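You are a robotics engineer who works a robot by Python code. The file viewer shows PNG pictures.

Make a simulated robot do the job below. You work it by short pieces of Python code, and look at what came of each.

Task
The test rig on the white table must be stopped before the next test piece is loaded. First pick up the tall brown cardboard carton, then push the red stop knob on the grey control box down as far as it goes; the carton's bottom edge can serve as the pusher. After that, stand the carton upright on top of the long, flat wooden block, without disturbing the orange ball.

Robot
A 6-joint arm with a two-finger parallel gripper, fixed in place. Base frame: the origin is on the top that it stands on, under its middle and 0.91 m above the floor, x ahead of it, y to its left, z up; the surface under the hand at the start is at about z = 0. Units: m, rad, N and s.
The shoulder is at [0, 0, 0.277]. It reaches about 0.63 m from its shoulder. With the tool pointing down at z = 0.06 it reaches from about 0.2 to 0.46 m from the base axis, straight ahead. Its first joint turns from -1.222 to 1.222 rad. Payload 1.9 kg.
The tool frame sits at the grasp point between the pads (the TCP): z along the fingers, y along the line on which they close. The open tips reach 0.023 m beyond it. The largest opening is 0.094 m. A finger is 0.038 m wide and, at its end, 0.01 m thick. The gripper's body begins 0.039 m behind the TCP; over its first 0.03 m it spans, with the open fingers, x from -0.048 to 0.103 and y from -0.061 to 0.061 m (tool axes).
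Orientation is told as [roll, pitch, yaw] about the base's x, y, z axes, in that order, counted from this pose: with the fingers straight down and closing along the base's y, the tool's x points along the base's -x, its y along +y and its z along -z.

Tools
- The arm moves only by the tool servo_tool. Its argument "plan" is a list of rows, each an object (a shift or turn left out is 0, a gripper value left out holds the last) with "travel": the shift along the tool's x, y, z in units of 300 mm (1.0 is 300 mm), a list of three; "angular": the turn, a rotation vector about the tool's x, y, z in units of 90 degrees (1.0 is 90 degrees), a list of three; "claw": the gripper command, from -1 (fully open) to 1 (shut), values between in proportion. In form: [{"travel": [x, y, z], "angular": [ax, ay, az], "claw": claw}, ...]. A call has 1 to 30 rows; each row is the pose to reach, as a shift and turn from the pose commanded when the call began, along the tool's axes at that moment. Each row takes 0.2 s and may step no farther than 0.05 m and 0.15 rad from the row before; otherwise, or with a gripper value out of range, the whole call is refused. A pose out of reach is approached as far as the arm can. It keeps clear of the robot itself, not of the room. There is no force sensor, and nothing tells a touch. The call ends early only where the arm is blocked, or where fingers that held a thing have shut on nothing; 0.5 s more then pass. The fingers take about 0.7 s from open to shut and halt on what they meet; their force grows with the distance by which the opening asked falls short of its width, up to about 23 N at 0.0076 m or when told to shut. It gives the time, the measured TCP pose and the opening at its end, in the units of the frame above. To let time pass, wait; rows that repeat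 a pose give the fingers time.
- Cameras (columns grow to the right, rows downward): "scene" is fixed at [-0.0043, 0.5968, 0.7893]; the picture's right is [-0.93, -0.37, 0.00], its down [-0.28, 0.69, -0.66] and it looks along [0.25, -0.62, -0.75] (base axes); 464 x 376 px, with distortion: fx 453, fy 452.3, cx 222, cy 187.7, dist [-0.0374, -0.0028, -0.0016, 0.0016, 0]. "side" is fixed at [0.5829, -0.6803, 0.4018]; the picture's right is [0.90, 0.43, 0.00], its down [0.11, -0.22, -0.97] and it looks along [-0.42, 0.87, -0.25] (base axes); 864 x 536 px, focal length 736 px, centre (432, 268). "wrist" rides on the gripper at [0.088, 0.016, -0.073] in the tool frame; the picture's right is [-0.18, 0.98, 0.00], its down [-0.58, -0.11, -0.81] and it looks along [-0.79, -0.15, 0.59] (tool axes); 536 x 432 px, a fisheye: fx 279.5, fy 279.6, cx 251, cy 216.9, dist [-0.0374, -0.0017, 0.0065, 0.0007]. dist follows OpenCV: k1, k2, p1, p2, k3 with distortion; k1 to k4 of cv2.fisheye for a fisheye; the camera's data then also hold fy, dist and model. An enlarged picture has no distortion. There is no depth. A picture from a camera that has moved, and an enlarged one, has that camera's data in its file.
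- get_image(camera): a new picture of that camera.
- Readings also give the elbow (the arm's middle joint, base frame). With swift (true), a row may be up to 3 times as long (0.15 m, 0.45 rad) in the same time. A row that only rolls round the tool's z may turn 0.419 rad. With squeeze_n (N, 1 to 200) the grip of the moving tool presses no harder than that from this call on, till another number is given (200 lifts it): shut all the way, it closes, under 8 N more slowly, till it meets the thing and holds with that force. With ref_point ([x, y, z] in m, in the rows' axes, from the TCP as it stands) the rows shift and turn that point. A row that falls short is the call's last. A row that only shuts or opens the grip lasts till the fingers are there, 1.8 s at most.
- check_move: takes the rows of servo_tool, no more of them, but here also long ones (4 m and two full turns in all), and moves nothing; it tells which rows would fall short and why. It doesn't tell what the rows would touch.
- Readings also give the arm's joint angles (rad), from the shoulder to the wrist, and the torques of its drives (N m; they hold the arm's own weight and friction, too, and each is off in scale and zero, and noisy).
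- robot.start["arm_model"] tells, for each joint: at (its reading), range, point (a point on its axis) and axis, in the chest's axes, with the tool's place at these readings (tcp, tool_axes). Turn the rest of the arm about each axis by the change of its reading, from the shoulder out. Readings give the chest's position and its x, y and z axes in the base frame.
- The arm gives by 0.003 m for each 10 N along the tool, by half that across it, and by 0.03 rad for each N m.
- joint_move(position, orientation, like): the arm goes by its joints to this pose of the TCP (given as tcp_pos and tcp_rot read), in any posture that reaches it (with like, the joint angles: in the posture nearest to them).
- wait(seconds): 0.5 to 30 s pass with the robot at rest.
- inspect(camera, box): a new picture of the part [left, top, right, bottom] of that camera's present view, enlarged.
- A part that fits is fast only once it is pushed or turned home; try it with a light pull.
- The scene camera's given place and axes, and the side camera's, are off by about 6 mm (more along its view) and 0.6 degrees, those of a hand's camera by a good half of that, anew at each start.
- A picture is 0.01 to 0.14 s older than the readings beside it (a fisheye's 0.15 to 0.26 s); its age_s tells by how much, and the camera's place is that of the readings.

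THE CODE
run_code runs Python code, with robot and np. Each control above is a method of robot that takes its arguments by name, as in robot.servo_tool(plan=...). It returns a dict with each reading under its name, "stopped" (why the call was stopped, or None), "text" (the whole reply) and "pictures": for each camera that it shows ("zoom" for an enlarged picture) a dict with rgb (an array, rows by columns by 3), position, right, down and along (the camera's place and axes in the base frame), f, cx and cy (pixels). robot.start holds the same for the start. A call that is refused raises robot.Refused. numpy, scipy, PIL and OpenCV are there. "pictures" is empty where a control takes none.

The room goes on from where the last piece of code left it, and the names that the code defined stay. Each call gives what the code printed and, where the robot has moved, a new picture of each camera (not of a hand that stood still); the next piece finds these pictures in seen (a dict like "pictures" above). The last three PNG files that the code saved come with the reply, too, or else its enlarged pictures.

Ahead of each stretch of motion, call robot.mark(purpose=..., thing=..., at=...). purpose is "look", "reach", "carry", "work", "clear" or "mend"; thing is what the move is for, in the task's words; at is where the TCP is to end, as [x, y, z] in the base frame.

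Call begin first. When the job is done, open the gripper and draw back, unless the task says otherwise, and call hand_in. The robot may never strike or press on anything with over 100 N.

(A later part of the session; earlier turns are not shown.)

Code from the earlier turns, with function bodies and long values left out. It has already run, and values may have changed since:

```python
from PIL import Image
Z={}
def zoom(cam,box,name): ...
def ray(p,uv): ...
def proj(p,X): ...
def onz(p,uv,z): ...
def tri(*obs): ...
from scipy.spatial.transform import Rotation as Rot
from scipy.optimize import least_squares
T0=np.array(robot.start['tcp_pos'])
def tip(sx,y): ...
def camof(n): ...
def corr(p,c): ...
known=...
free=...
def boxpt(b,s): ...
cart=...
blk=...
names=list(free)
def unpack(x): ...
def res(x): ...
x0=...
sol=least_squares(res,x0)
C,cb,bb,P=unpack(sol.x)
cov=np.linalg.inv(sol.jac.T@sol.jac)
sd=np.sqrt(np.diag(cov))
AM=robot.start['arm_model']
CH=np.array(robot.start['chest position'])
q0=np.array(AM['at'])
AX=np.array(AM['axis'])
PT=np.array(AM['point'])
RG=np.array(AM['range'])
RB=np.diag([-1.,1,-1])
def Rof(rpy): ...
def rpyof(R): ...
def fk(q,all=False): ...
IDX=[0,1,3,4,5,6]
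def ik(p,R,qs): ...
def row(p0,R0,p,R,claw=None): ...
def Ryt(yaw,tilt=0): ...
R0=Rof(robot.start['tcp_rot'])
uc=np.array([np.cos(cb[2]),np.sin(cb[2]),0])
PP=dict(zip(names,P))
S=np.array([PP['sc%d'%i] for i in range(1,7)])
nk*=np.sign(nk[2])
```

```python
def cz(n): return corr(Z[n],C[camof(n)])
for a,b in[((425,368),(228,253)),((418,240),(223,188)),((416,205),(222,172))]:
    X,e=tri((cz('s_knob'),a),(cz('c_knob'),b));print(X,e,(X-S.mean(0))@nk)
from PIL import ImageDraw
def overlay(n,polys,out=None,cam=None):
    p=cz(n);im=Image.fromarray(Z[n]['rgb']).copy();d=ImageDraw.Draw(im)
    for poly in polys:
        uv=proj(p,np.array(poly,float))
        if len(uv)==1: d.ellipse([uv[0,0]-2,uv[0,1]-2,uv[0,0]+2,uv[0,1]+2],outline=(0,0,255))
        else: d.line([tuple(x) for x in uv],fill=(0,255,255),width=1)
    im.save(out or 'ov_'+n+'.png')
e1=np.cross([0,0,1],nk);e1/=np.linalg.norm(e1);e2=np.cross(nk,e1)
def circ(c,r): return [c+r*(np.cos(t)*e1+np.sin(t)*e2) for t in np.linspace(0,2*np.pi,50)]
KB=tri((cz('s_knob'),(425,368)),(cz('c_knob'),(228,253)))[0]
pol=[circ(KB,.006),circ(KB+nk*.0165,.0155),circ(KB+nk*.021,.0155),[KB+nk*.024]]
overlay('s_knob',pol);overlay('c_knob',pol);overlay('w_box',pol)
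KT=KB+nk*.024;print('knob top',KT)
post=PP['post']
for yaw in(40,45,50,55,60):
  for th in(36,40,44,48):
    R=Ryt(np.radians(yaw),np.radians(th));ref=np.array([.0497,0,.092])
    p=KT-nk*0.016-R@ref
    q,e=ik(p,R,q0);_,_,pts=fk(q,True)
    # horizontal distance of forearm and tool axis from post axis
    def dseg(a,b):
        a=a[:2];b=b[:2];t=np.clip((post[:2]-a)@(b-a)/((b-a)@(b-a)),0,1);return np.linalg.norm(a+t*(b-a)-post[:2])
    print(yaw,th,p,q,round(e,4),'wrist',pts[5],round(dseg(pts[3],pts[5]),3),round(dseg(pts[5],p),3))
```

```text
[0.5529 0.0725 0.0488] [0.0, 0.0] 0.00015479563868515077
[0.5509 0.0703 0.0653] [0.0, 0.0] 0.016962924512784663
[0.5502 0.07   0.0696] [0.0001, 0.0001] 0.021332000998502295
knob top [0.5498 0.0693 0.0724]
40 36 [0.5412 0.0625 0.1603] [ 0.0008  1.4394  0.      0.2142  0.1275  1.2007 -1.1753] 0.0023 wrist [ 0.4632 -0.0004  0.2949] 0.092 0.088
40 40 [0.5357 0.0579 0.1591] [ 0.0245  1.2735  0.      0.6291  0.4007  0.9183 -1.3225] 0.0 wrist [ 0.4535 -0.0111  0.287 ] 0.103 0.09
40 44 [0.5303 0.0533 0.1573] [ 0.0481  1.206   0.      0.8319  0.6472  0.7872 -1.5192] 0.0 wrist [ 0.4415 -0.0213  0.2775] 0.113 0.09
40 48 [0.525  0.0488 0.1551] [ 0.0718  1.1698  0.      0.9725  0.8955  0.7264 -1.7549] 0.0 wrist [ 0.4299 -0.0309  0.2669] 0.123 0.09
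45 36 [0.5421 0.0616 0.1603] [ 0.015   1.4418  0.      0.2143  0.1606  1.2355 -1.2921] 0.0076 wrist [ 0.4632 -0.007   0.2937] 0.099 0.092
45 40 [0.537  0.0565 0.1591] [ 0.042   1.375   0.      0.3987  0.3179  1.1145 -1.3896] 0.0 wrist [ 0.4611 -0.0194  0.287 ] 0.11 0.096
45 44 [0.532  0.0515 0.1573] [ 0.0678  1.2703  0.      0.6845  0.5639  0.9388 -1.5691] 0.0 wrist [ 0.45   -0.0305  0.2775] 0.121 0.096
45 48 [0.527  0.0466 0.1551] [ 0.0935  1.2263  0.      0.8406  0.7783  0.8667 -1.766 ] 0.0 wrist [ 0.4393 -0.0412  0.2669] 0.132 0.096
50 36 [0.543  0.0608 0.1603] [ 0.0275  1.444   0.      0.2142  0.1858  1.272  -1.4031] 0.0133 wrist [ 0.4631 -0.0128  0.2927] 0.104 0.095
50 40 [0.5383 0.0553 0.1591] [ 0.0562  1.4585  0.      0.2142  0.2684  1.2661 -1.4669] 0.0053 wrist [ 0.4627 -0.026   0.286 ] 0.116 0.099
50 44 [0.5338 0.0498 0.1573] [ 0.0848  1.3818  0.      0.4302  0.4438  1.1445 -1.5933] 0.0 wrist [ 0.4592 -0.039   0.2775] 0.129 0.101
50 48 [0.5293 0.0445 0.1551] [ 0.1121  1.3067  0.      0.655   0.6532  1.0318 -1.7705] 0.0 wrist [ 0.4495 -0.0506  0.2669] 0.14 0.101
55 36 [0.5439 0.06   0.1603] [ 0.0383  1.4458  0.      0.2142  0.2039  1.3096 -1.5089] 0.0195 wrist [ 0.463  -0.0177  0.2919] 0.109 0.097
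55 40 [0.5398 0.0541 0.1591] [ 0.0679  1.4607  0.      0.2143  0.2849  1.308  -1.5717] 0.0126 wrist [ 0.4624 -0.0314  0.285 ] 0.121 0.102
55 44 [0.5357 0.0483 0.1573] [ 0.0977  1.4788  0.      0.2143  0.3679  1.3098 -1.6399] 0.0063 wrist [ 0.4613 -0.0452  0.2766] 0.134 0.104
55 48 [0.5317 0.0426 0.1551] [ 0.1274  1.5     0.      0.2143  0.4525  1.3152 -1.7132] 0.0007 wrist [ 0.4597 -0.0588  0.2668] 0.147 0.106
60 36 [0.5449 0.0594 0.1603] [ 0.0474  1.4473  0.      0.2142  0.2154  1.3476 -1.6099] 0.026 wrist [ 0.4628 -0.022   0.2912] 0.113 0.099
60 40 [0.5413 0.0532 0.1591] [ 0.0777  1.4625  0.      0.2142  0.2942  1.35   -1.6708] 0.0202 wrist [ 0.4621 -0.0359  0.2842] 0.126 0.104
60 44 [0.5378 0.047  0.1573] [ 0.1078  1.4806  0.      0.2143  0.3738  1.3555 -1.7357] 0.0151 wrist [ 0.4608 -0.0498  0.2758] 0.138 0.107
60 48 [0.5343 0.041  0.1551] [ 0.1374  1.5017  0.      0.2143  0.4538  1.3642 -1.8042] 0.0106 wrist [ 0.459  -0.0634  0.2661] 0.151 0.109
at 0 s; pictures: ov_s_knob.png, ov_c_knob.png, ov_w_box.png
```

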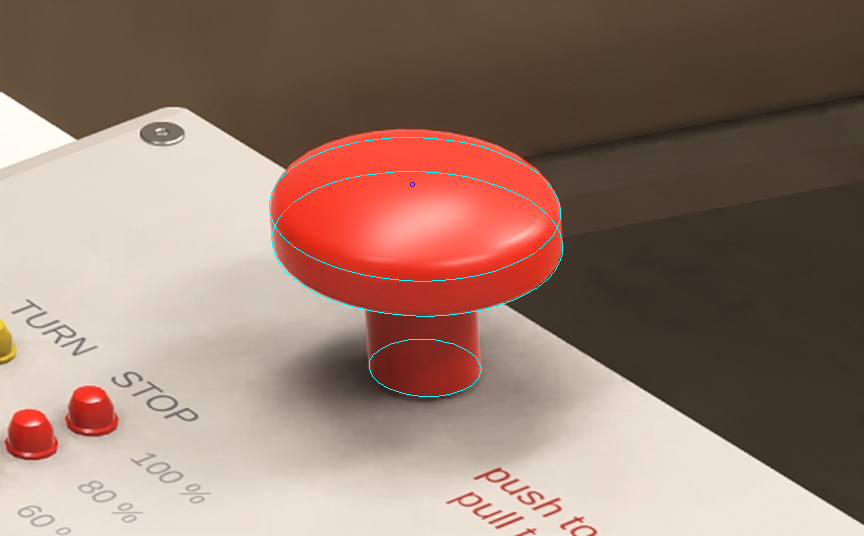

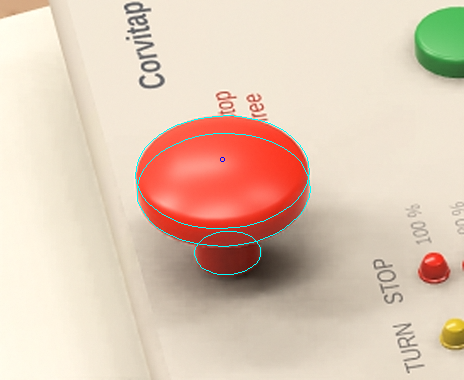

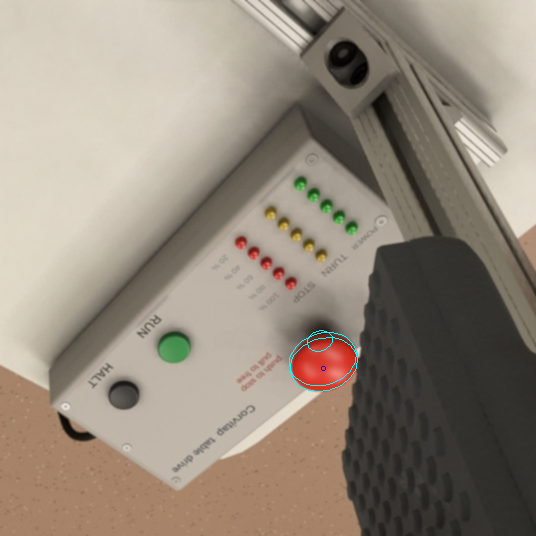

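```python
from scipy.spatial.transform import Slerp
CMD=[T0.copy(),RB.copy()]
def ease(n):
    t=np.arange(1,n+1)/n; return 0.5-0.5*np.cos(np.pi*t)
def bez(ctrl,s):
    c=[np.array(x,float) for x in ctrl]
    while len(c)>1: c=[a*(1-s)+b*s for a,b in zip(c[:-1],c[1:])]
    return c[0]
def slerp(Ra,Rb,s): return Ra@Rot.from_rotvec(Rot.from_matrix(Ra.T@Rb).as_rotvec()*s).as_matrix()
def rows(poses): return [row(CMD[0],CMD[1],*ps) for ps in poses]
def steps(poses):
    a=[tuple(CMD)]+[ps[:2] for ps in poses]
    return max(np.linalg.norm(x[0]-y[0]) for x,y in zip(a,a[1:])),max(Rot.from_matrix(x[1].T@y[1]).magnitude() for x,y in zip(a,a[1:]))
LOG=[]
def go(poses,**kw):
    r=robot.servo_tool(plan=rows(poses),**kw)
    CMD[0],CMD[1]=poses[-1][0].copy(),poses[-1][1].copy()
    LOG.append((CMD[0].copy(),CMD[1].copy(),{k:v for k,v in r.items() if k!='pictures'}))
    print(r['text']);print('cmd',CMD[0],rpyof(CMD[1]),'err',np.array(r['tcp_pos'])-CMD[0],'stopped',r['stopped'])
    return r
Rg=Ryt(cb[2]);pa=np.array([cb[0],cb[1],0.175])
path=[(bez([T0,[cb[0]+.02,cb[1],0.31],pa+[0,0,0.06],pa],s),slerp(RB,Rg,s)) for s in ease(11)]
print(steps(path));print(robot.check_move(plan=rows(path))['text'])
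robot.mark(purpose='reach',thing='tall brown cardboard carton',at=[float(cb[0]),float(cb[1]),0.092])
r=go(path)
```

```text
(np.float64(0.032735669834692026), 0.10041622254830855)
every row is in reach
time: 2.6
tcp_pos: [0.1809, -0.0683, 0.1761]
tcp_rot: [0.001, 0.003, 0.706]
finger_gap: 0.0942
joint angles: [0.356, 0.265, 0.0, 2.471, -0.12, 0.471, -1.18]
joint torques: [-0.45, -3.54, -0.08, -1.45, 0.1, 0.0, 0.01]
elbow: [0.0851, -0.0314, 0.5177]
joints allow a turn about the tool's z of: [4.189, -1.745]
chest position: [0.0009, -0.0001, 0.2777]
chest axes: [[1.0, 0.0, 0.0], [0.0, 1.0, 0.0], [0.0, 0.0, 1.0]]
cmd [ 0.1817 -0.0666  0.175 ] [0.     0.     0.7056] err [-0.0008 -0.0017  0.0011] stopped None
at 3 s; pictures: scene, wrist, side
```

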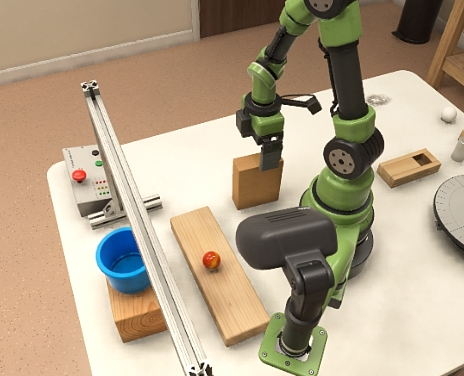

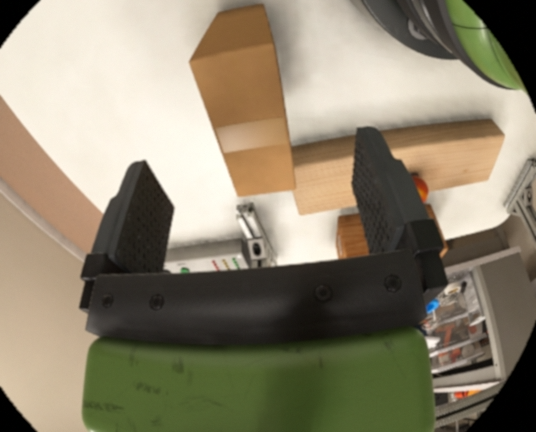

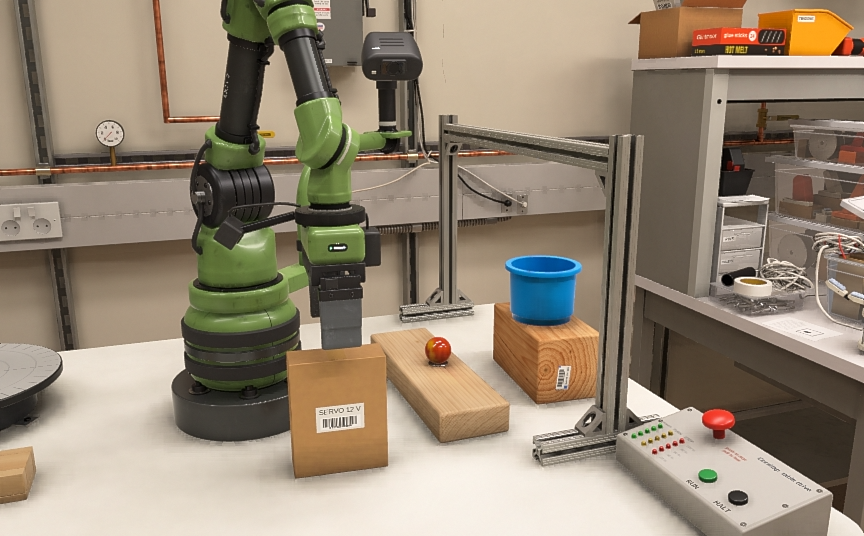

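```python
def boxedges(b):
    top=[boxpt(b,s) for s in[(-1,-1,1),(1,-1,1),(1,1,1),(-1,1,1),(-1,-1,1)]]
    bot=[boxpt(b,s) for s in[(-1,-1,0),(1,-1,0),(1,1,0),(-1,1,0),(-1,-1,0)]]
    return [top,bot]+[[a,b_] for a,b_ in zip(top[:4],bot[:4])]
zoom('wrist',[150,0,350,210],'w_c1');zoom('side',[200,80,440,400],'s_c1');zoom('wrist',[280,100,520,240],'w_b1')
overlay('w_c1',boxedges(cb)+boxedges(bb));overlay('w_b1',boxedges(bb)+[[PP['ball']]])
tp=np.array(r['tcp_pos']);tR=Rof(r['tcp_rot'])
def fing(tp,tR,gap): return [[tp+tR@np.array(v) for v in[(-.019,y,-.03),(-.019,y,.023),(.019,y,.023),(.019,y,-.03)]] for y in(-gap/2-.01,gap/2)]
overlay('s_c1',boxedges(cb)+fing(tp,tR,.0942))
```

```text
w_c1 (536, 536, 3) {'position': array([ 0.1049, -0.1125,  0.2481]), 'right': array([-0.4974,  0.8675, -0.0013]), 'down': array([0.5135, 0.2957, 0.8056]), 'along': array([ 0.6992,  0.4001, -0.5925]), 'f': 501.0, 'cx': 270.7, 'cy': 548.2, 'age_s': 0.237}
s_c1 (536, 864, 3) {'position': array([ 0.5829, -0.6803,  0.4018]), 'right': array([0.9007, 0.4344, 0.    ]), 'down': array([ 0.1074, -0.2227, -0.969 ]), 'along': array([-0.4209,  0.8728, -0.2472]), 'f': 1233.3, 'cx': 619.6, 'cy': 314.9, 'age_s': 0.072}
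w_b1 (536, 536, 3) {'position': array([ 0.1049, -0.1125,  0.2481]), 'right': array([-0.4974,  0.8675, -0.0013]), 'down': array([0.5135, 0.2957, 0.8056]), 'along': array([ 0.6992,  0.4001, -0.5925]), 'f': 326.7, 'cx': -34.3, 'cy': 369.9, 'age_s': 0.237}
at 3 s; pictures: ov_w_c1.png, ov_w_b1.png, ov_s_c1.png
```

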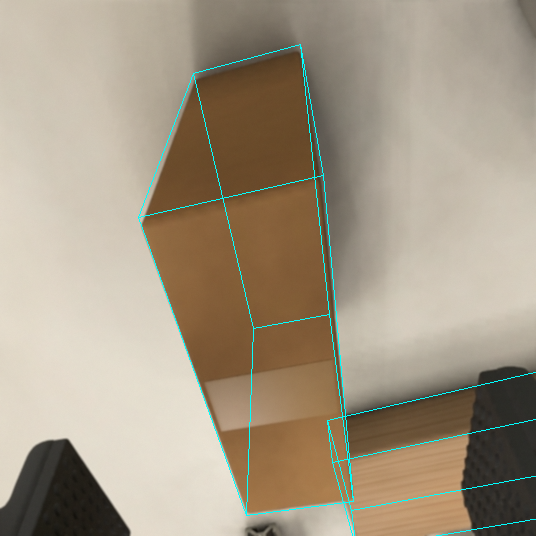

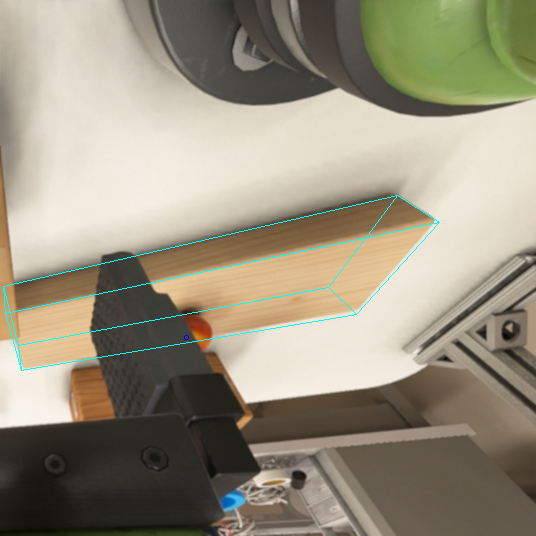

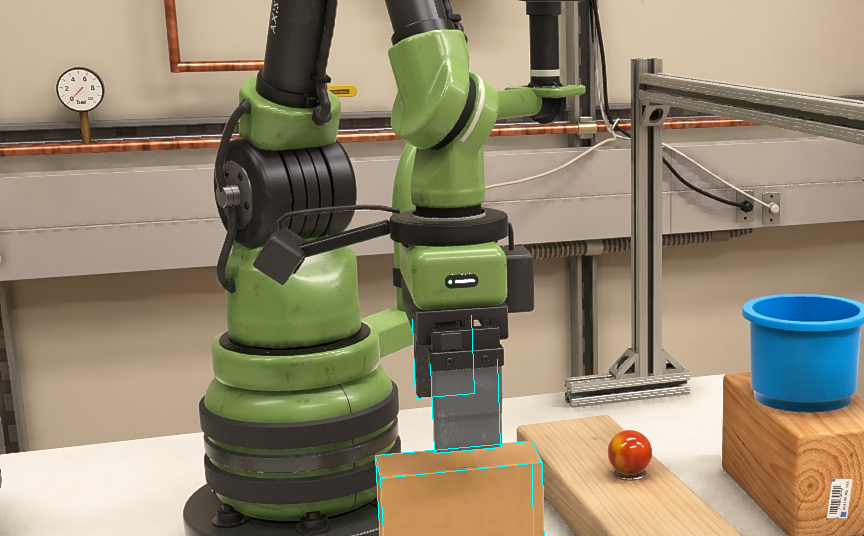

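```python
def clawof(gap): return 1-2*gap/0.094
pg=np.array([cb[0]+.0008,cb[1]+.001,0.0925]);ps=CMD[0].copy()
path=[(ps+(pg-ps)*s,Rg,clawof(0.094-0.032*s)) for s in ease(7)]
path+=[(pg,Rg,1.0)]
print(robot.check_move(plan=rows(path))['text'])
r=go(path)
```

```text
every row is in reach
time: 5.1
tcp_pos: [0.1825, -0.0663, 0.0928]
tcp_rot: [0.001, 0.003, 0.706]
finger_gap: 0.0393
joint angles: [0.349, 0.67, 0.0, 2.519, 0.016, -0.052, -1.044]
joint torques: [-0.07, -4.35, -0.07, -0.17, 0.02, 0.13, -0.04]
elbow: [0.1713, -0.0637, 0.4645]
joints allow a turn about the tool's z of: [4.189, -2.094]
chest position: [0.0009, -0.0001, 0.2777]
chest axes: [[1.0, 0.0, 0.0], [0.0, 1.0, 0.0], [0.0, 0.0, 1.0]]
cmd [ 0.1825 -0.0656  0.0925] [0.     0.     0.7056] err [ 0.     -0.0007  0.0003] stopped None
at 5 s; pictures: scene, wrist, side
```

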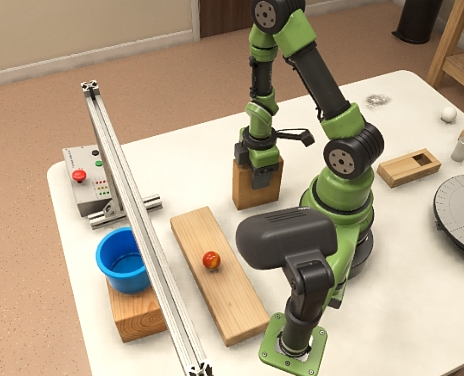

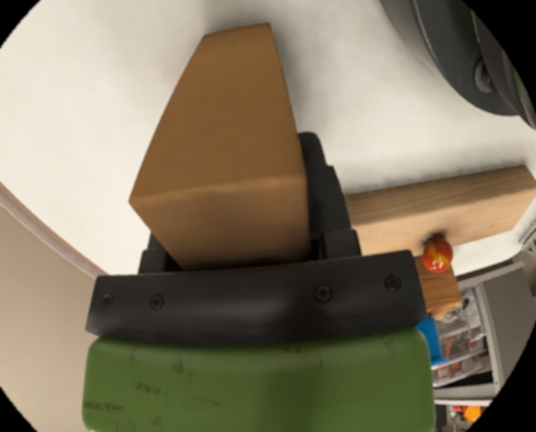

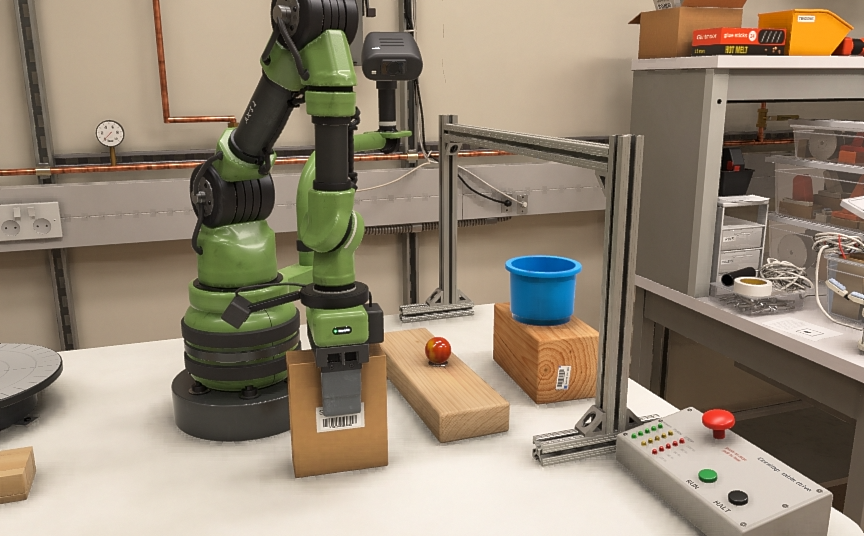

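```python
tp=np.array(r['tcp_pos']);tR=Rof(r['tcp_rot'])
zoom('wrist',[110,0,340,240],'w_g0');zoom('side',[260,270,440,500],'s_g0')
CT=[[tR.T@(np.array(x)-tp) for x in poly] for poly in boxedges(cb)]
print(np.array(CT[0]),np.array(CT[1]))
overlay('w_g0',boxedges(cb));overlay('s_g0',boxedges(cb))
def grid(lo,hi,n=7):
    return np.stack(np.meshgrid(*[np.linspace(a,b,n) for a,b in zip(lo,hi)]),-1).reshape(-1,3)
CARTP=grid([-.05,-.02,-.034],[.051,.02,.093],9)
HANDP=np.vstack([grid([-.048,-.061,-.115],[.04,.061,-.039]),grid([.04,-.01,-.105],[.11,.045,-.055]),grid([-.02,-.036,-.04],[.02,.036,.023])])
def dbox(X,c,a,half):
    Rz=Rot.from_euler('z',a).as_matrix();d=np.abs((X-c)@Rz)-half
    return np.linalg.norm(np.maximum(d,0),axis=1)+np.minimum(d.max(1),0)
ub=np.array([-1,1,0])/2**.5
OBS={'post':(np.r_[post[:2],.175],np.pi/4,np.array([.015,.015,.175])),
'beam':(np.r_[post[:2],.325]+ub*.23,np.pi/4,np.array([.015,.23,.018])),
'foot':(np.r_[post[:2],.02],np.pi/4,np.array([.10,.015,.02])),
'box':(np.array([.551,.031,.026]),np.pi/4,np.array([.048,.096,.026])),
'knob':(KB+nk*.012,np.pi/4,np.array([.016,.016,.014])),
'block':(np.array([bb[0],bb[1],bb[5]/2]),bb[2],bb[3:]/2),
'ball':(PP['ball'],bb[2],np.array([.018]*3))}
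def clear(path,qs,verbose=True):
    for ps in path:
        p,R=ps[:2];qs,e=ik(p,R,qs);_,_,pts=fk(qs,True)
        arm=np.vstack([np.linspace(pts[3],pts[5],10),np.linspace(pts[5],p-R[:,2]*.11,4)])
        X=np.vstack([CARTP,HANDP])@R.T+p
        d={k:round(float(min(dbox(X,*o).min(),dbox(arm,*o).min()-.055)),3) for k,o in OBS.items()}
        print(p,qs[IDX].round(2),round(e,4),'low',round(X[:,2].min(),3),{k:v for k,v in d.items() if v<.08})
Rp=Ryt(np.radians(45),np.radians(43.5))
REF=np.array([.0498,0,.0925])
KT=KB+nk*.025
u45=np.array([1,1,0])/2**.5;us=u45-nk*(u45@nk);us/=np.linalg.norm(us)
ppre=KT-us*0.002+nk*0.012-Rp@REF
ps=CMD[0].copy()
def sm(x): x=np.clip(x,0,1);return x*x*(3-2*x)
ctrl=[ps,ps+[0,0,.14],[.33,-.09,.215],[.44,-.05,.22],ppre+nk*.045-u45*.01,ppre]
path=[(bez(ctrl,s),slerp(Rg,Rp,sm((s-.27)/.66))) for s in ease(22)]
print(steps(path));clear(path,r['joint angles']);print(robot.check_move(plan=rows(path+[(ppre-nk*.035,Rp)]))['text'])
```

```text
w_g0 (536, 536, 3) {'position': array([ 0.1039, -0.1105,  0.1664]), 'right': array([-0.4972,  0.8676,  0.002 ]), 'down': array([0.5153, 0.2935, 0.8053]), 'along': array([ 0.698 ,  0.4014, -0.593 ]), 'f': 420.7, 'cx': 336.5, 'cy': 497.2, 'age_s': 0.23}
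s_g0 (536, 864, 3) {'position': array([ 0.5829, -0.6803,  0.4018]), 'right': array([0.9007, 0.4344, 0.    ]), 'down': array([ 0.1074, -0.2227, -0.969 ]), 'along': array([-0.4209,  0.8728, -0.2472]), 'f': 1716.0, 'cx': 623.1, 'cy': -4.7, 'age_s': 0.064}
[[ 0.0506 -0.0192 -0.0333]
 [-0.0487 -0.0193 -0.0336]
 [-0.0488  0.02   -0.0336]
 [ 0.0506  0.02   -0.0333]
 [ 0.0506 -0.0192 -0.0333]] [[ 0.0502 -0.0193  0.0929]
 [-0.0491 -0.0194  0.0926]
 [-0.0491  0.0198  0.0927]
 [ 0.0502  0.0199  0.093 ]
 [ 0.0502 -0.0193  0.0929]]
(np.float64(0.03669606709575261), 0.12042324881830214)
[ 0.1825 -0.0656  0.096 ] [ 0.35  0.66  2.52  0.01 -0.05 -1.04] 0.0 low 0.003 {'block': 0.064}
[ 0.1831 -0.0657  0.106 ] [ 0.35  0.61  2.52 -0.    0.01 -1.05] 0.0 low 0.013 {'block': 0.064}
[ 0.1853 -0.066   0.1211] [ 0.34  0.53  2.51 -0.03  0.11 -1.08] 0.0 low 0.028 {'block': 0.063}
[ 0.1909 -0.0667  0.139 ] [ 0.34  0.45  2.48 -0.06  0.25 -1.1 ] 0.0 low 0.046 {'block': 0.06}
[ 0.2013 -0.0677  0.1576] [ 0.33  0.39  2.41 -0.1   0.4  -1.13] 0.0 low 0.065 {'block': 0.06}
[ 0.2177 -0.0688  0.1748] [ 0.31  0.36  2.31 -0.14  0.55 -1.15] 0.0 low 0.082 {'block': 0.063}
[ 0.2403 -0.0692  0.1894] [ 0.28  0.37  2.18 -0.18  0.7  -1.17] 0.0 low 0.096 {'block': 0.072}
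[ 0.2687 -0.0682  0.2006] [ 0.25  0.41  2.02 -0.21  0.83 -1.18] 0.0 low 0.107 {}
[ 0.3013 -0.0649  0.2087] [ 0.23  0.47  1.85 -0.2   0.93 -1.22] 0.0 low 0.114 {}
[ 0.3363 -0.0587  0.2139] [ 0.22  0.55  1.68 -0.14  0.99 -1.28] 0.0 low 0.116 {}
[ 0.3717 -0.0493  0.217 ] [ 0.21  0.63  1.53 -0.05  1.02 -1.35] 0.0 low 0.115 {'post': 0.066}
[ 0.4053 -0.0371  0.2184] [ 0.2   0.71  1.39  0.08  1.03 -1.42] 0.0 low 0.114 {'post': 0.042, 'beam': 0.072}
[ 0.4357 -0.0228  0.2184] [ 0.19  0.79  1.27  0.21  1.02 -1.49] 0.0 low 0.112 {'post': 0.039, 'beam': 0.053}
[ 0.4617 -0.0076  0.2172] [ 0.17  0.86  1.17  0.34  1.   -1.55] 0.0 low 0.111 {'post': 0.021, 'beam': 0.041, 'box': 0.069}
[0.4828 0.007  0.2147] [ 0.15  0.93  1.07  0.44  0.99 -1.59] 0.0 low 0.11 {'post': 0.017, 'beam': 0.036, 'box': 0.058, 'knob': 0.066}
[0.499  0.0199 0.2109] [ 0.13  1.    0.99  0.51  0.98 -1.61] 0.0 low 0.107 {'post': 0.019, 'beam': 0.035, 'box': 0.055, 'knob': 0.048}
[0.5106 0.0302 0.206 ] [ 0.12  1.05  0.91  0.54  0.98 -1.61] 0.0 low 0.103 {'post': 0.02, 'beam': 0.035, 'box': 0.051, 'knob': 0.033}
[0.5183 0.0376 0.2005] [ 0.1   1.1   0.84  0.54  0.98 -1.59] 0.0 low 0.098 {'post': 0.02, 'beam': 0.035, 'box': 0.046, 'knob': 0.024}
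[0.5231 0.0424 0.1951] [ 0.09  1.14  0.78  0.52  0.98 -1.56] 0.0 low 0.093 {'post': 0.02, 'beam': 0.035, 'box': 0.041, 'knob': 0.018}
[0.5256 0.0451 0.1904] [ 0.08  1.16  0.75  0.52  0.98 -1.55] 0.0 low 0.088 {'post': 0.02, 'beam': 0.035, 'foot': 0.077, 'box': 0.036, 'knob': 0.013}
[0.5269 0.0463 0.1872] [ 0.08  1.18  0.74  0.52  0.98 -1.55] 0.0 low 0.085 {'post': 0.02, 'beam': 0.035, 'foot': 0.075, 'box': 0.033, 'knob': 0.01}
[0.5272 0.0467 0.1861] [ 0.08  1.18  0.73  0.52  0.98 -1.54] 0.0 low 0.084 {'post': 0.02, 'beam': 0.035, 'foot': 0.075, 'box': 0.032, 'knob': 0.009}
every row is in reach
at 5 s; pictures: scene, wrist, side, s_g0.png, ov_w_g0.png, ov_s_g0.png
```

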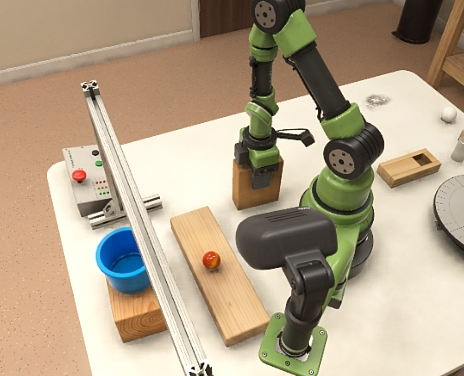

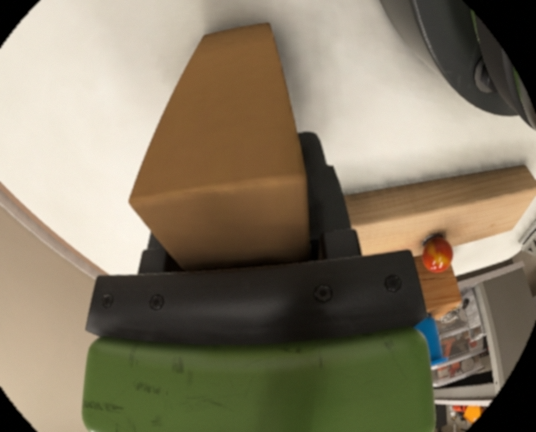

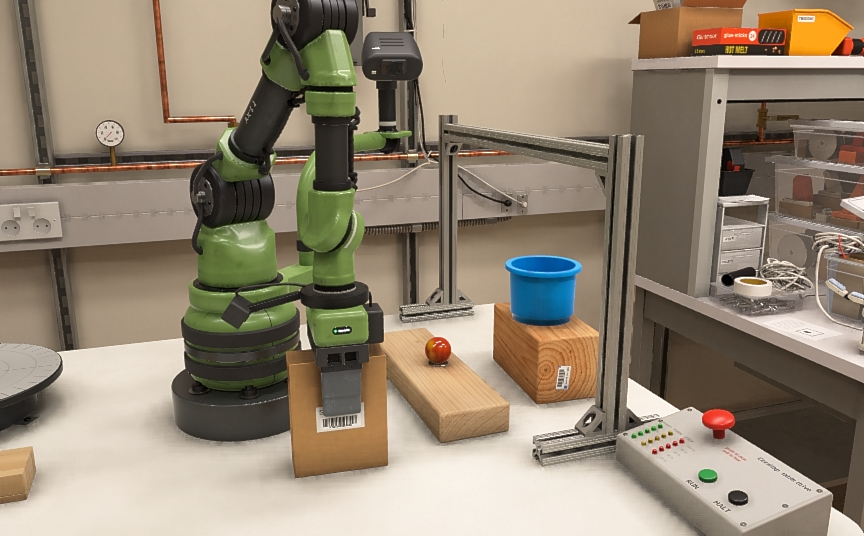

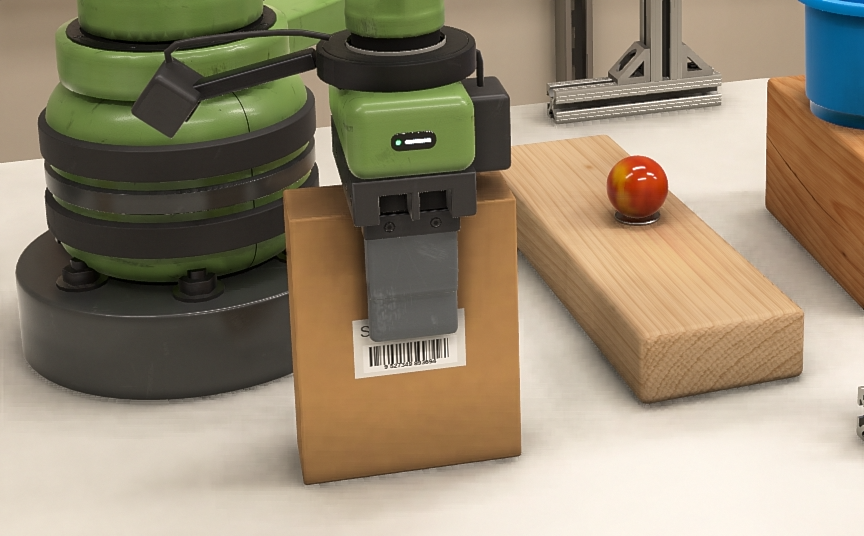

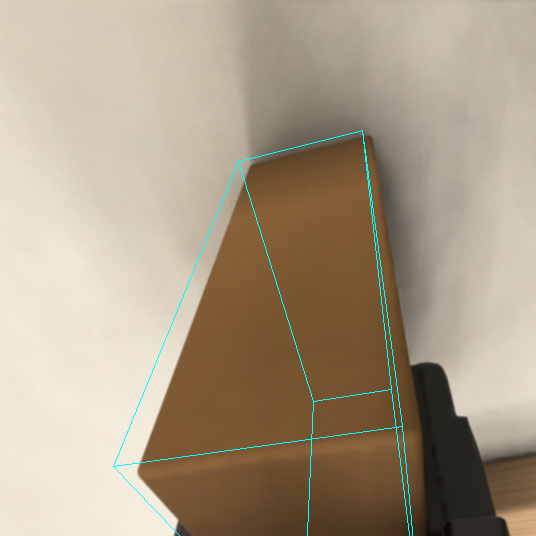

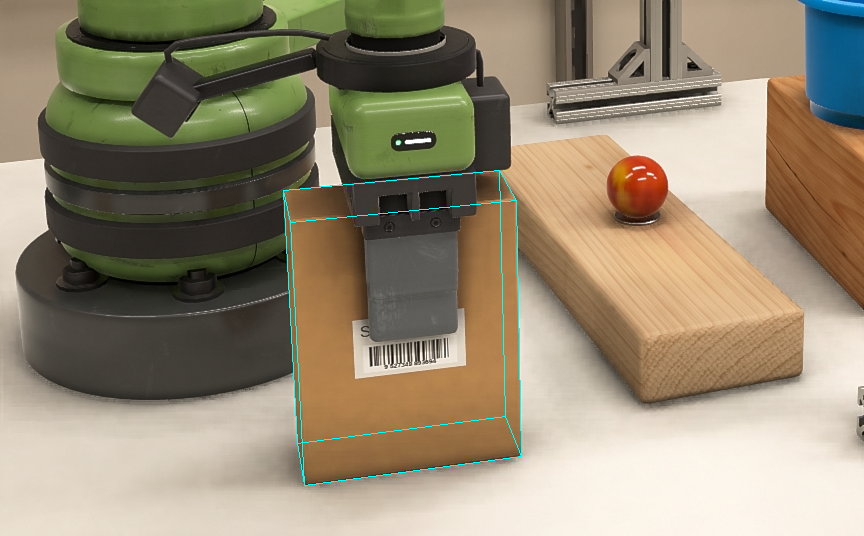

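```python
Rp=Ryt(np.radians(47),np.radians(44.5))
ppre=KT-us*0.002+nk*0.012-Rp@REF
ctrl=[ps,ps+[0,0,.14],[.33,-.10,.215],[.45,-.06,.22],ppre+nk*.045-u45*.01,ppre]
path=[(bez(ctrl,s),slerp(Rg,Rp,sm((s-.27)/.66))) for s in ease(22)]
print(steps(path));clear(path[9:]+[(ppre-nk*.035,Rp)],[.22,.55,0,1.68,-.14,.99,-1.28])
t=robot.check_move(plan=rows(path+[(ppre-nk*.035,Rp)]))['text'];print(t)
assert 'every row is in reach' in t
robot.mark(purpose='reach',thing="red stop knob, with the carton's bottom edge",at=ppre.tolist())
r=go(path)
def held(r):
    tp=np.array(r['tcp_pos']);tR=Rof(r['tcp_rot'])
    return [[tp+tR@x for x in poly] for poly in CT]
def knobpol(d=0): return [circ(KB,.006),circ(KB+nk*(.0165-d),.0155),circ(KB+nk*(.021-d),.0155),[KB+nk*(.025-d)]]
def look(tag,d=0):
    for cam,box,n in[('side',[660,350,790,455],'s_'),('scene',[45,135,115,200],'c_'),('wrist',[170,0,310,90],'w_')]:
        p=robot.inspect(camera=cam,box=box)['pictures']['zoom'];Z[n+tag]=p
        overlay(n+tag,held(r)+knobpol(d))
look('p0')
```

```text
(np.float64(0.03708823856559369), 0.12381136703738176)
[ 0.3388 -0.0649  0.2138] [ 0.24  0.56  1.66 -0.14  1.01 -1.31] 0.0 low 0.116 {}
[ 0.3747 -0.0559  0.2169] [ 0.23  0.64  1.5  -0.04  1.05 -1.38] 0.0 low 0.115 {'post': 0.07}
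[ 0.4086 -0.0436  0.2182] [ 0.22  0.73  1.36  0.08  1.06 -1.46] 0.0 low 0.113 {'post': 0.048, 'beam': 0.077}
[ 0.4389 -0.0289  0.2182] [ 0.21  0.81  1.23  0.21  1.06 -1.54] 0.0 low 0.112 {'post': 0.044, 'beam': 0.059}
[ 0.4645 -0.013   0.2169] [ 0.19  0.89  1.13  0.34  1.05 -1.6 ] 0.0 low 0.111 {'post': 0.028, 'beam': 0.048, 'box': 0.069}
[0.4849 0.0025 0.2144] [ 0.17  0.96  1.03  0.44  1.04 -1.65] 0.0 low 0.11 {'post': 0.021, 'beam': 0.042, 'box': 0.058, 'knob': 0.066}
[0.5003 0.0163 0.2105] [ 0.15  1.02  0.95  0.51  1.03 -1.67] 0.0 low 0.107 {'post': 0.022, 'beam': 0.04, 'box': 0.055, 'knob': 0.048}
[0.5112 0.0273 0.2056] [ 0.13  1.08  0.88  0.55  1.02 -1.67] 0.0 low 0.103 {'post': 0.022, 'beam': 0.039, 'box': 0.051, 'knob': 0.032}
[0.5183 0.0352 0.2001] [ 0.11  1.12  0.81  0.55  1.02 -1.65] 0.0 low 0.098 {'post': 0.022, 'beam': 0.039, 'box': 0.046, 'knob': 0.024}
[0.5227 0.0403 0.1946] [ 0.1   1.16  0.76  0.54  1.02 -1.62] 0.0 low 0.093 {'post': 0.022, 'beam': 0.038, 'box': 0.041, 'knob': 0.018}
[0.5252 0.0431 0.1899] [ 0.1   1.18  0.73  0.53  1.02 -1.61] 0.0 low 0.088 {'post': 0.021, 'beam': 0.038, 'foot': 0.077, 'box': 0.036, 'knob': 0.013}
[0.5264 0.0444 0.1868] [ 0.09  1.19  0.71  0.53  1.02 -1.61] 0.0 low 0.085 {'post': 0.021, 'beam': 0.038, 'foot': 0.076, 'box': 0.033, 'knob': 0.01}
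[0.5267 0.0447 0.1856] [ 0.09  1.2   0.71  0.53  1.02 -1.61] 0.0 low 0.084 {'post': 0.021, 'beam': 0.038, 'foot': 0.075, 'box': 0.032, 'knob': 0.009}
[0.5313 0.0494 0.1513] [ 0.08  1.3   0.65  0.57  0.98 -1.62] 0.0 low 0.049 {'post': 0.022, 'beam': 0.055, 'foot': 0.061, 'box': -0.003, 'knob': -0.008}
every row is in reach
time: 9.9
tcp_pos: [0.5258, 0.0438, 0.1857]
tcp_rot: [-0.002, -0.773, 0.823]
finger_gap: 0.0393
joint angles: [0.093, 1.201, 0.0, 0.698, 0.52, 1.033, -1.6]
joint torques: [-0.15, -11.38, 0.0, -4.79, 0.79, 0.18, 0.03]
elbow: [0.2501, -0.0237, 0.3468]
joints allow a turn about the tool's z of: [4.538, -1.396]
chest position: [0.0009, -0.0001, 0.2777]
chest axes: [[1.0, 0.0, 0.0], [0.0, 1.0, 0.0], [0.0, 0.0, 1.0]]
cmd [0.5267 0.0447 0.1856] [ 0.     -0.7767  0.8203] err [-0.0009 -0.0009  0.0001] stopped None
at 10 s; pictures: scene, wrist, side, ov_s_p0.png, ov_c_p0.png, ov_w_p0.png
```

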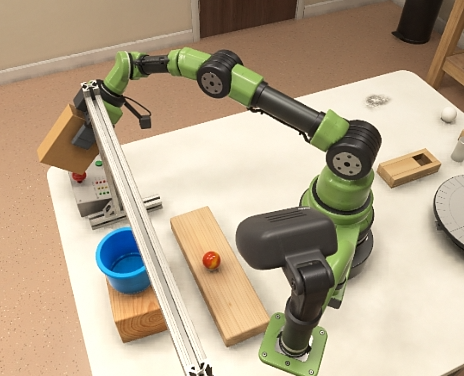

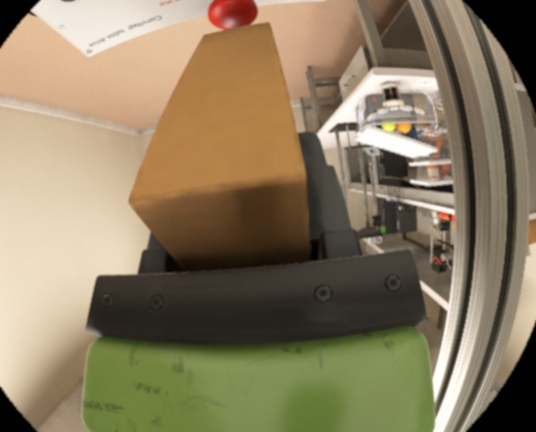

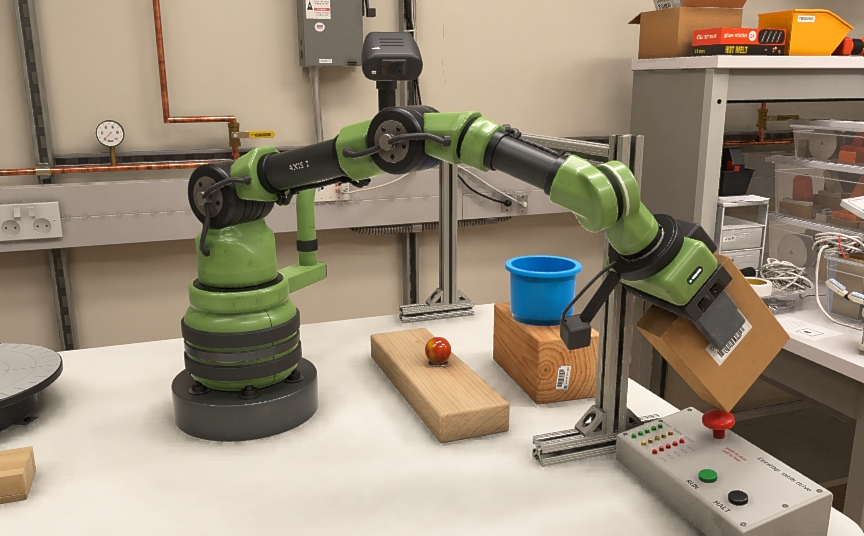

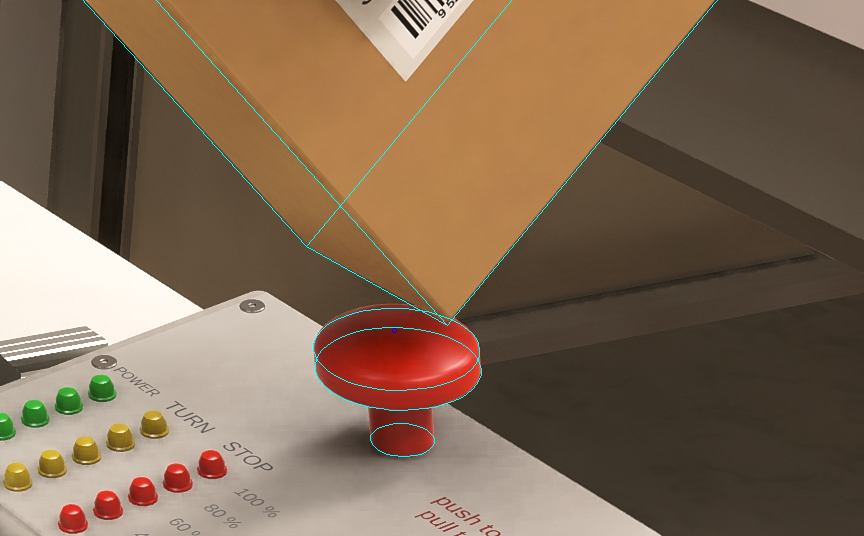

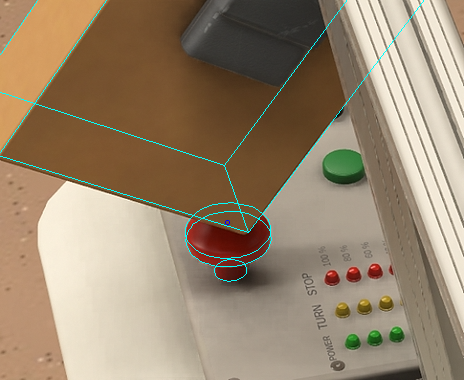

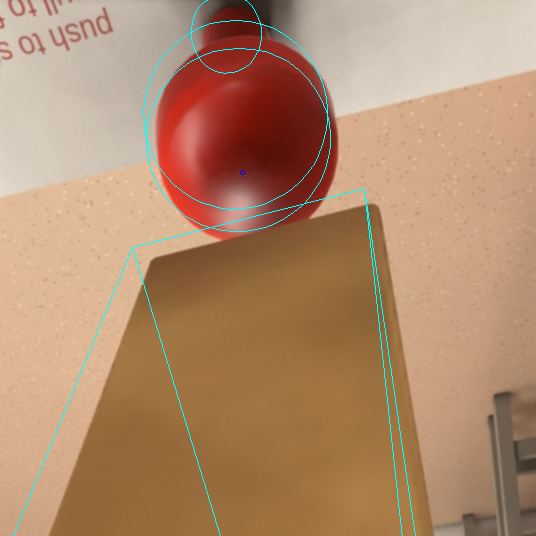

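```python
tq0=np.array(r['joint torques'])
pc=ppre+us*0.001-nk*0.012   # TCP at first touch
ps=CMD[0].copy();pe=pc-nk*0.010
robot.mark(purpose='work',thing='red stop knob',at=(pc-nk*0.014).tolist())
r=go([(ps+(pe-ps)*s,Rp) for s in ease(7)])
def force(r):
    q=np.array(r['joint angles']);p,R=fk(q);x=p+R@REF;J=[]
    for i in IDX:
        qq=q.copy();qq[i]+=1e-5;p2,R2=fk(qq);J.append((p2+R2@REF-x)/1e-5)
    dt=(np.array(r['joint torques'])-tq0)[IDX]
    F=-np.linalg.lstsq(np.array(J),dt,rcond=None)[0]
    print('dtorque',dt,'F',F,'along knob',F@nk,'depth',(pc-np.array(r['tcp_pos']))@nk)
force(r);look('p1',0.008)
```

```text
time: 11.5
tcp_pos: [0.5283, 0.0468, 0.1714]
tcp_rot: [0.0, -0.777, 0.822]
finger_gap: 0.0393
joint angles: [0.087, 1.246, 0.0, 0.667, 0.536, 1.016, -1.607]
joint torques: [-1.12, -4.79, -0.07, -0.95, -0.02, -0.59, -0.09]
elbow: [0.2517, -0.0235, 0.3348]
joints allow a turn about the tool's z of: [4.538, -1.396]
chest position: [0.0009, -0.0001, 0.2777]
chest axes: [[1.0, 0.0, 0.0002], [0.0, 1.0, 0.0], [-0.0002, 0.0, 1.0]]
cmd [0.5303 0.0483 0.1642] [ 0.     -0.7767  0.8203] err [-0.002  -0.0015  0.0072] stopped None
dtorque [-0.97  6.59  3.84 -0.81 -0.77 -0.12] F [-2.9649 -1.9587 13.781 ] along knob 14.187467595073278 depth 0.0024793584578708394
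at 12 s; pictures: scene, wrist, side, ov_s_p1.png, ov_c_p1.png, ov_w_p1.png
```

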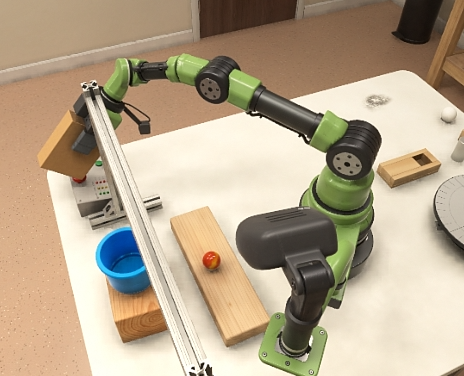

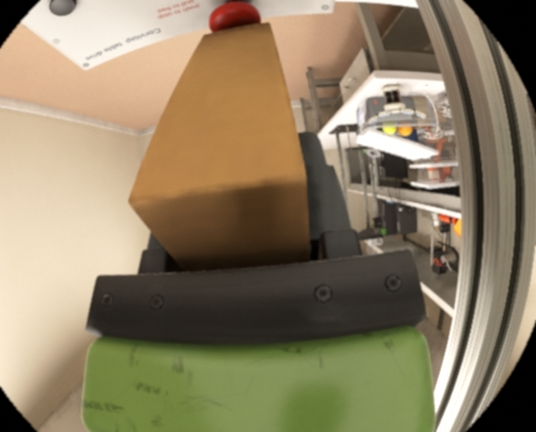

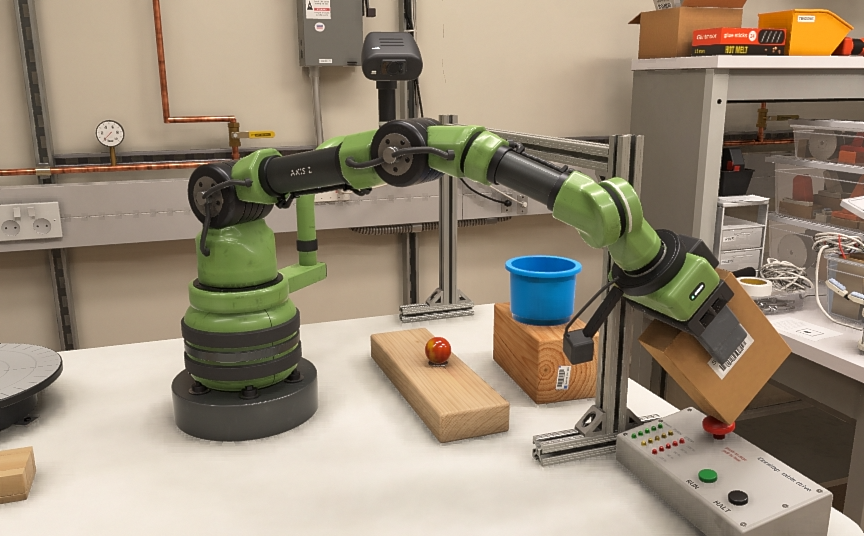

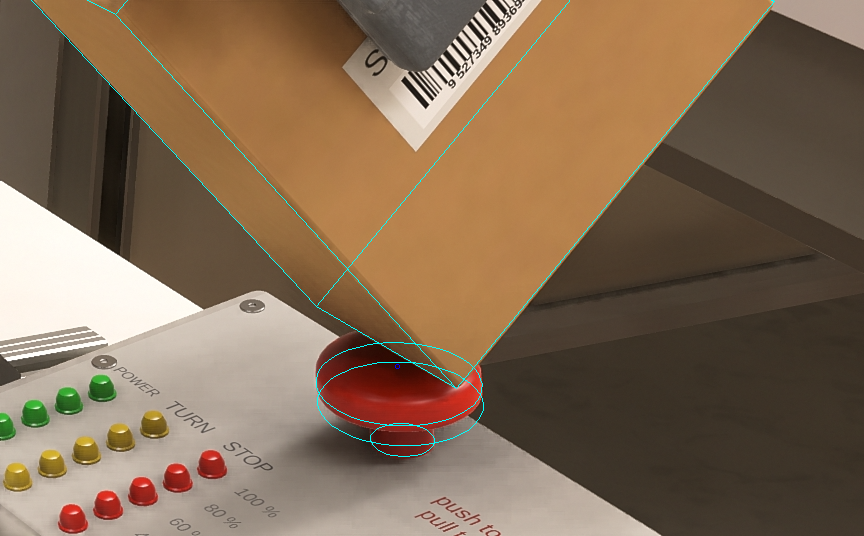

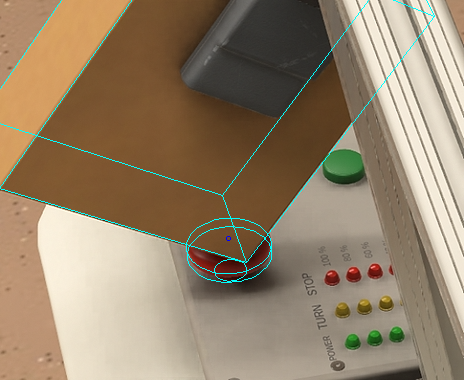

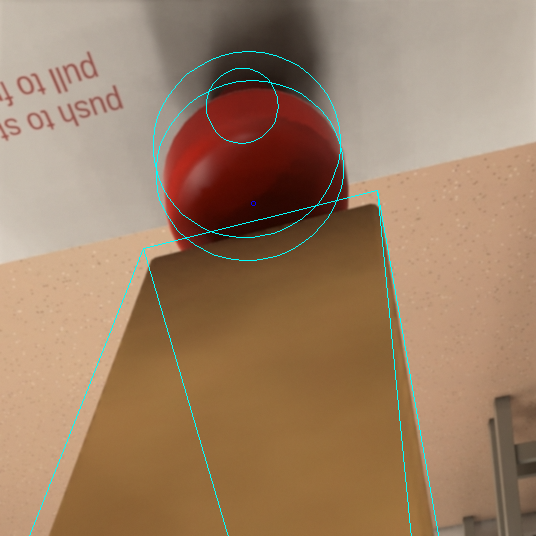

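```python
ps=CMD[0].copy();pe=pc-nk*0.017
r=go([(ps+(pe-ps)*s,Rp) for s in ease(4)])
force(r);look('p2',0.008)
```

```text
time: 12.6
tcp_pos: [0.5309, 0.0463, 0.1717]
tcp_rot: [0.003, -0.784, 0.821]
finger_gap: 0.0393
joint angles: [0.091, 1.255, 0.0, 0.653, 0.543, 1.021, -1.613]
joint torques: [-0.5, 3.92, -0.01, 1.94, -1.25, -1.18, -0.16]
elbow: [0.2498, -0.0241, 0.3318]
joints allow a turn about the tool's z of: [4.538, -1.396]
chest position: [0.0008, -0.0001, 0.2777]
chest axes: [[1.0, 0.0, 0.0004], [0.0, 1.0, 0.0], [-0.0004, 0.0, 1.0]]
cmd [0.5312 0.0493 0.1573] [ 0.     -0.7767  0.8203] err [-0.0003 -0.003   0.0144] stopped None
dtorque [-0.35 15.3   6.73 -2.04 -1.36 -0.19] F [-9.3821 -2.1706 31.5059] along knob 32.46916392544414 depth 0.002458314248778936
at 13 s; pictures: scene, wrist, side, ov_s_p2.png, ov_c_p2.png, ov_w_p2.png
```

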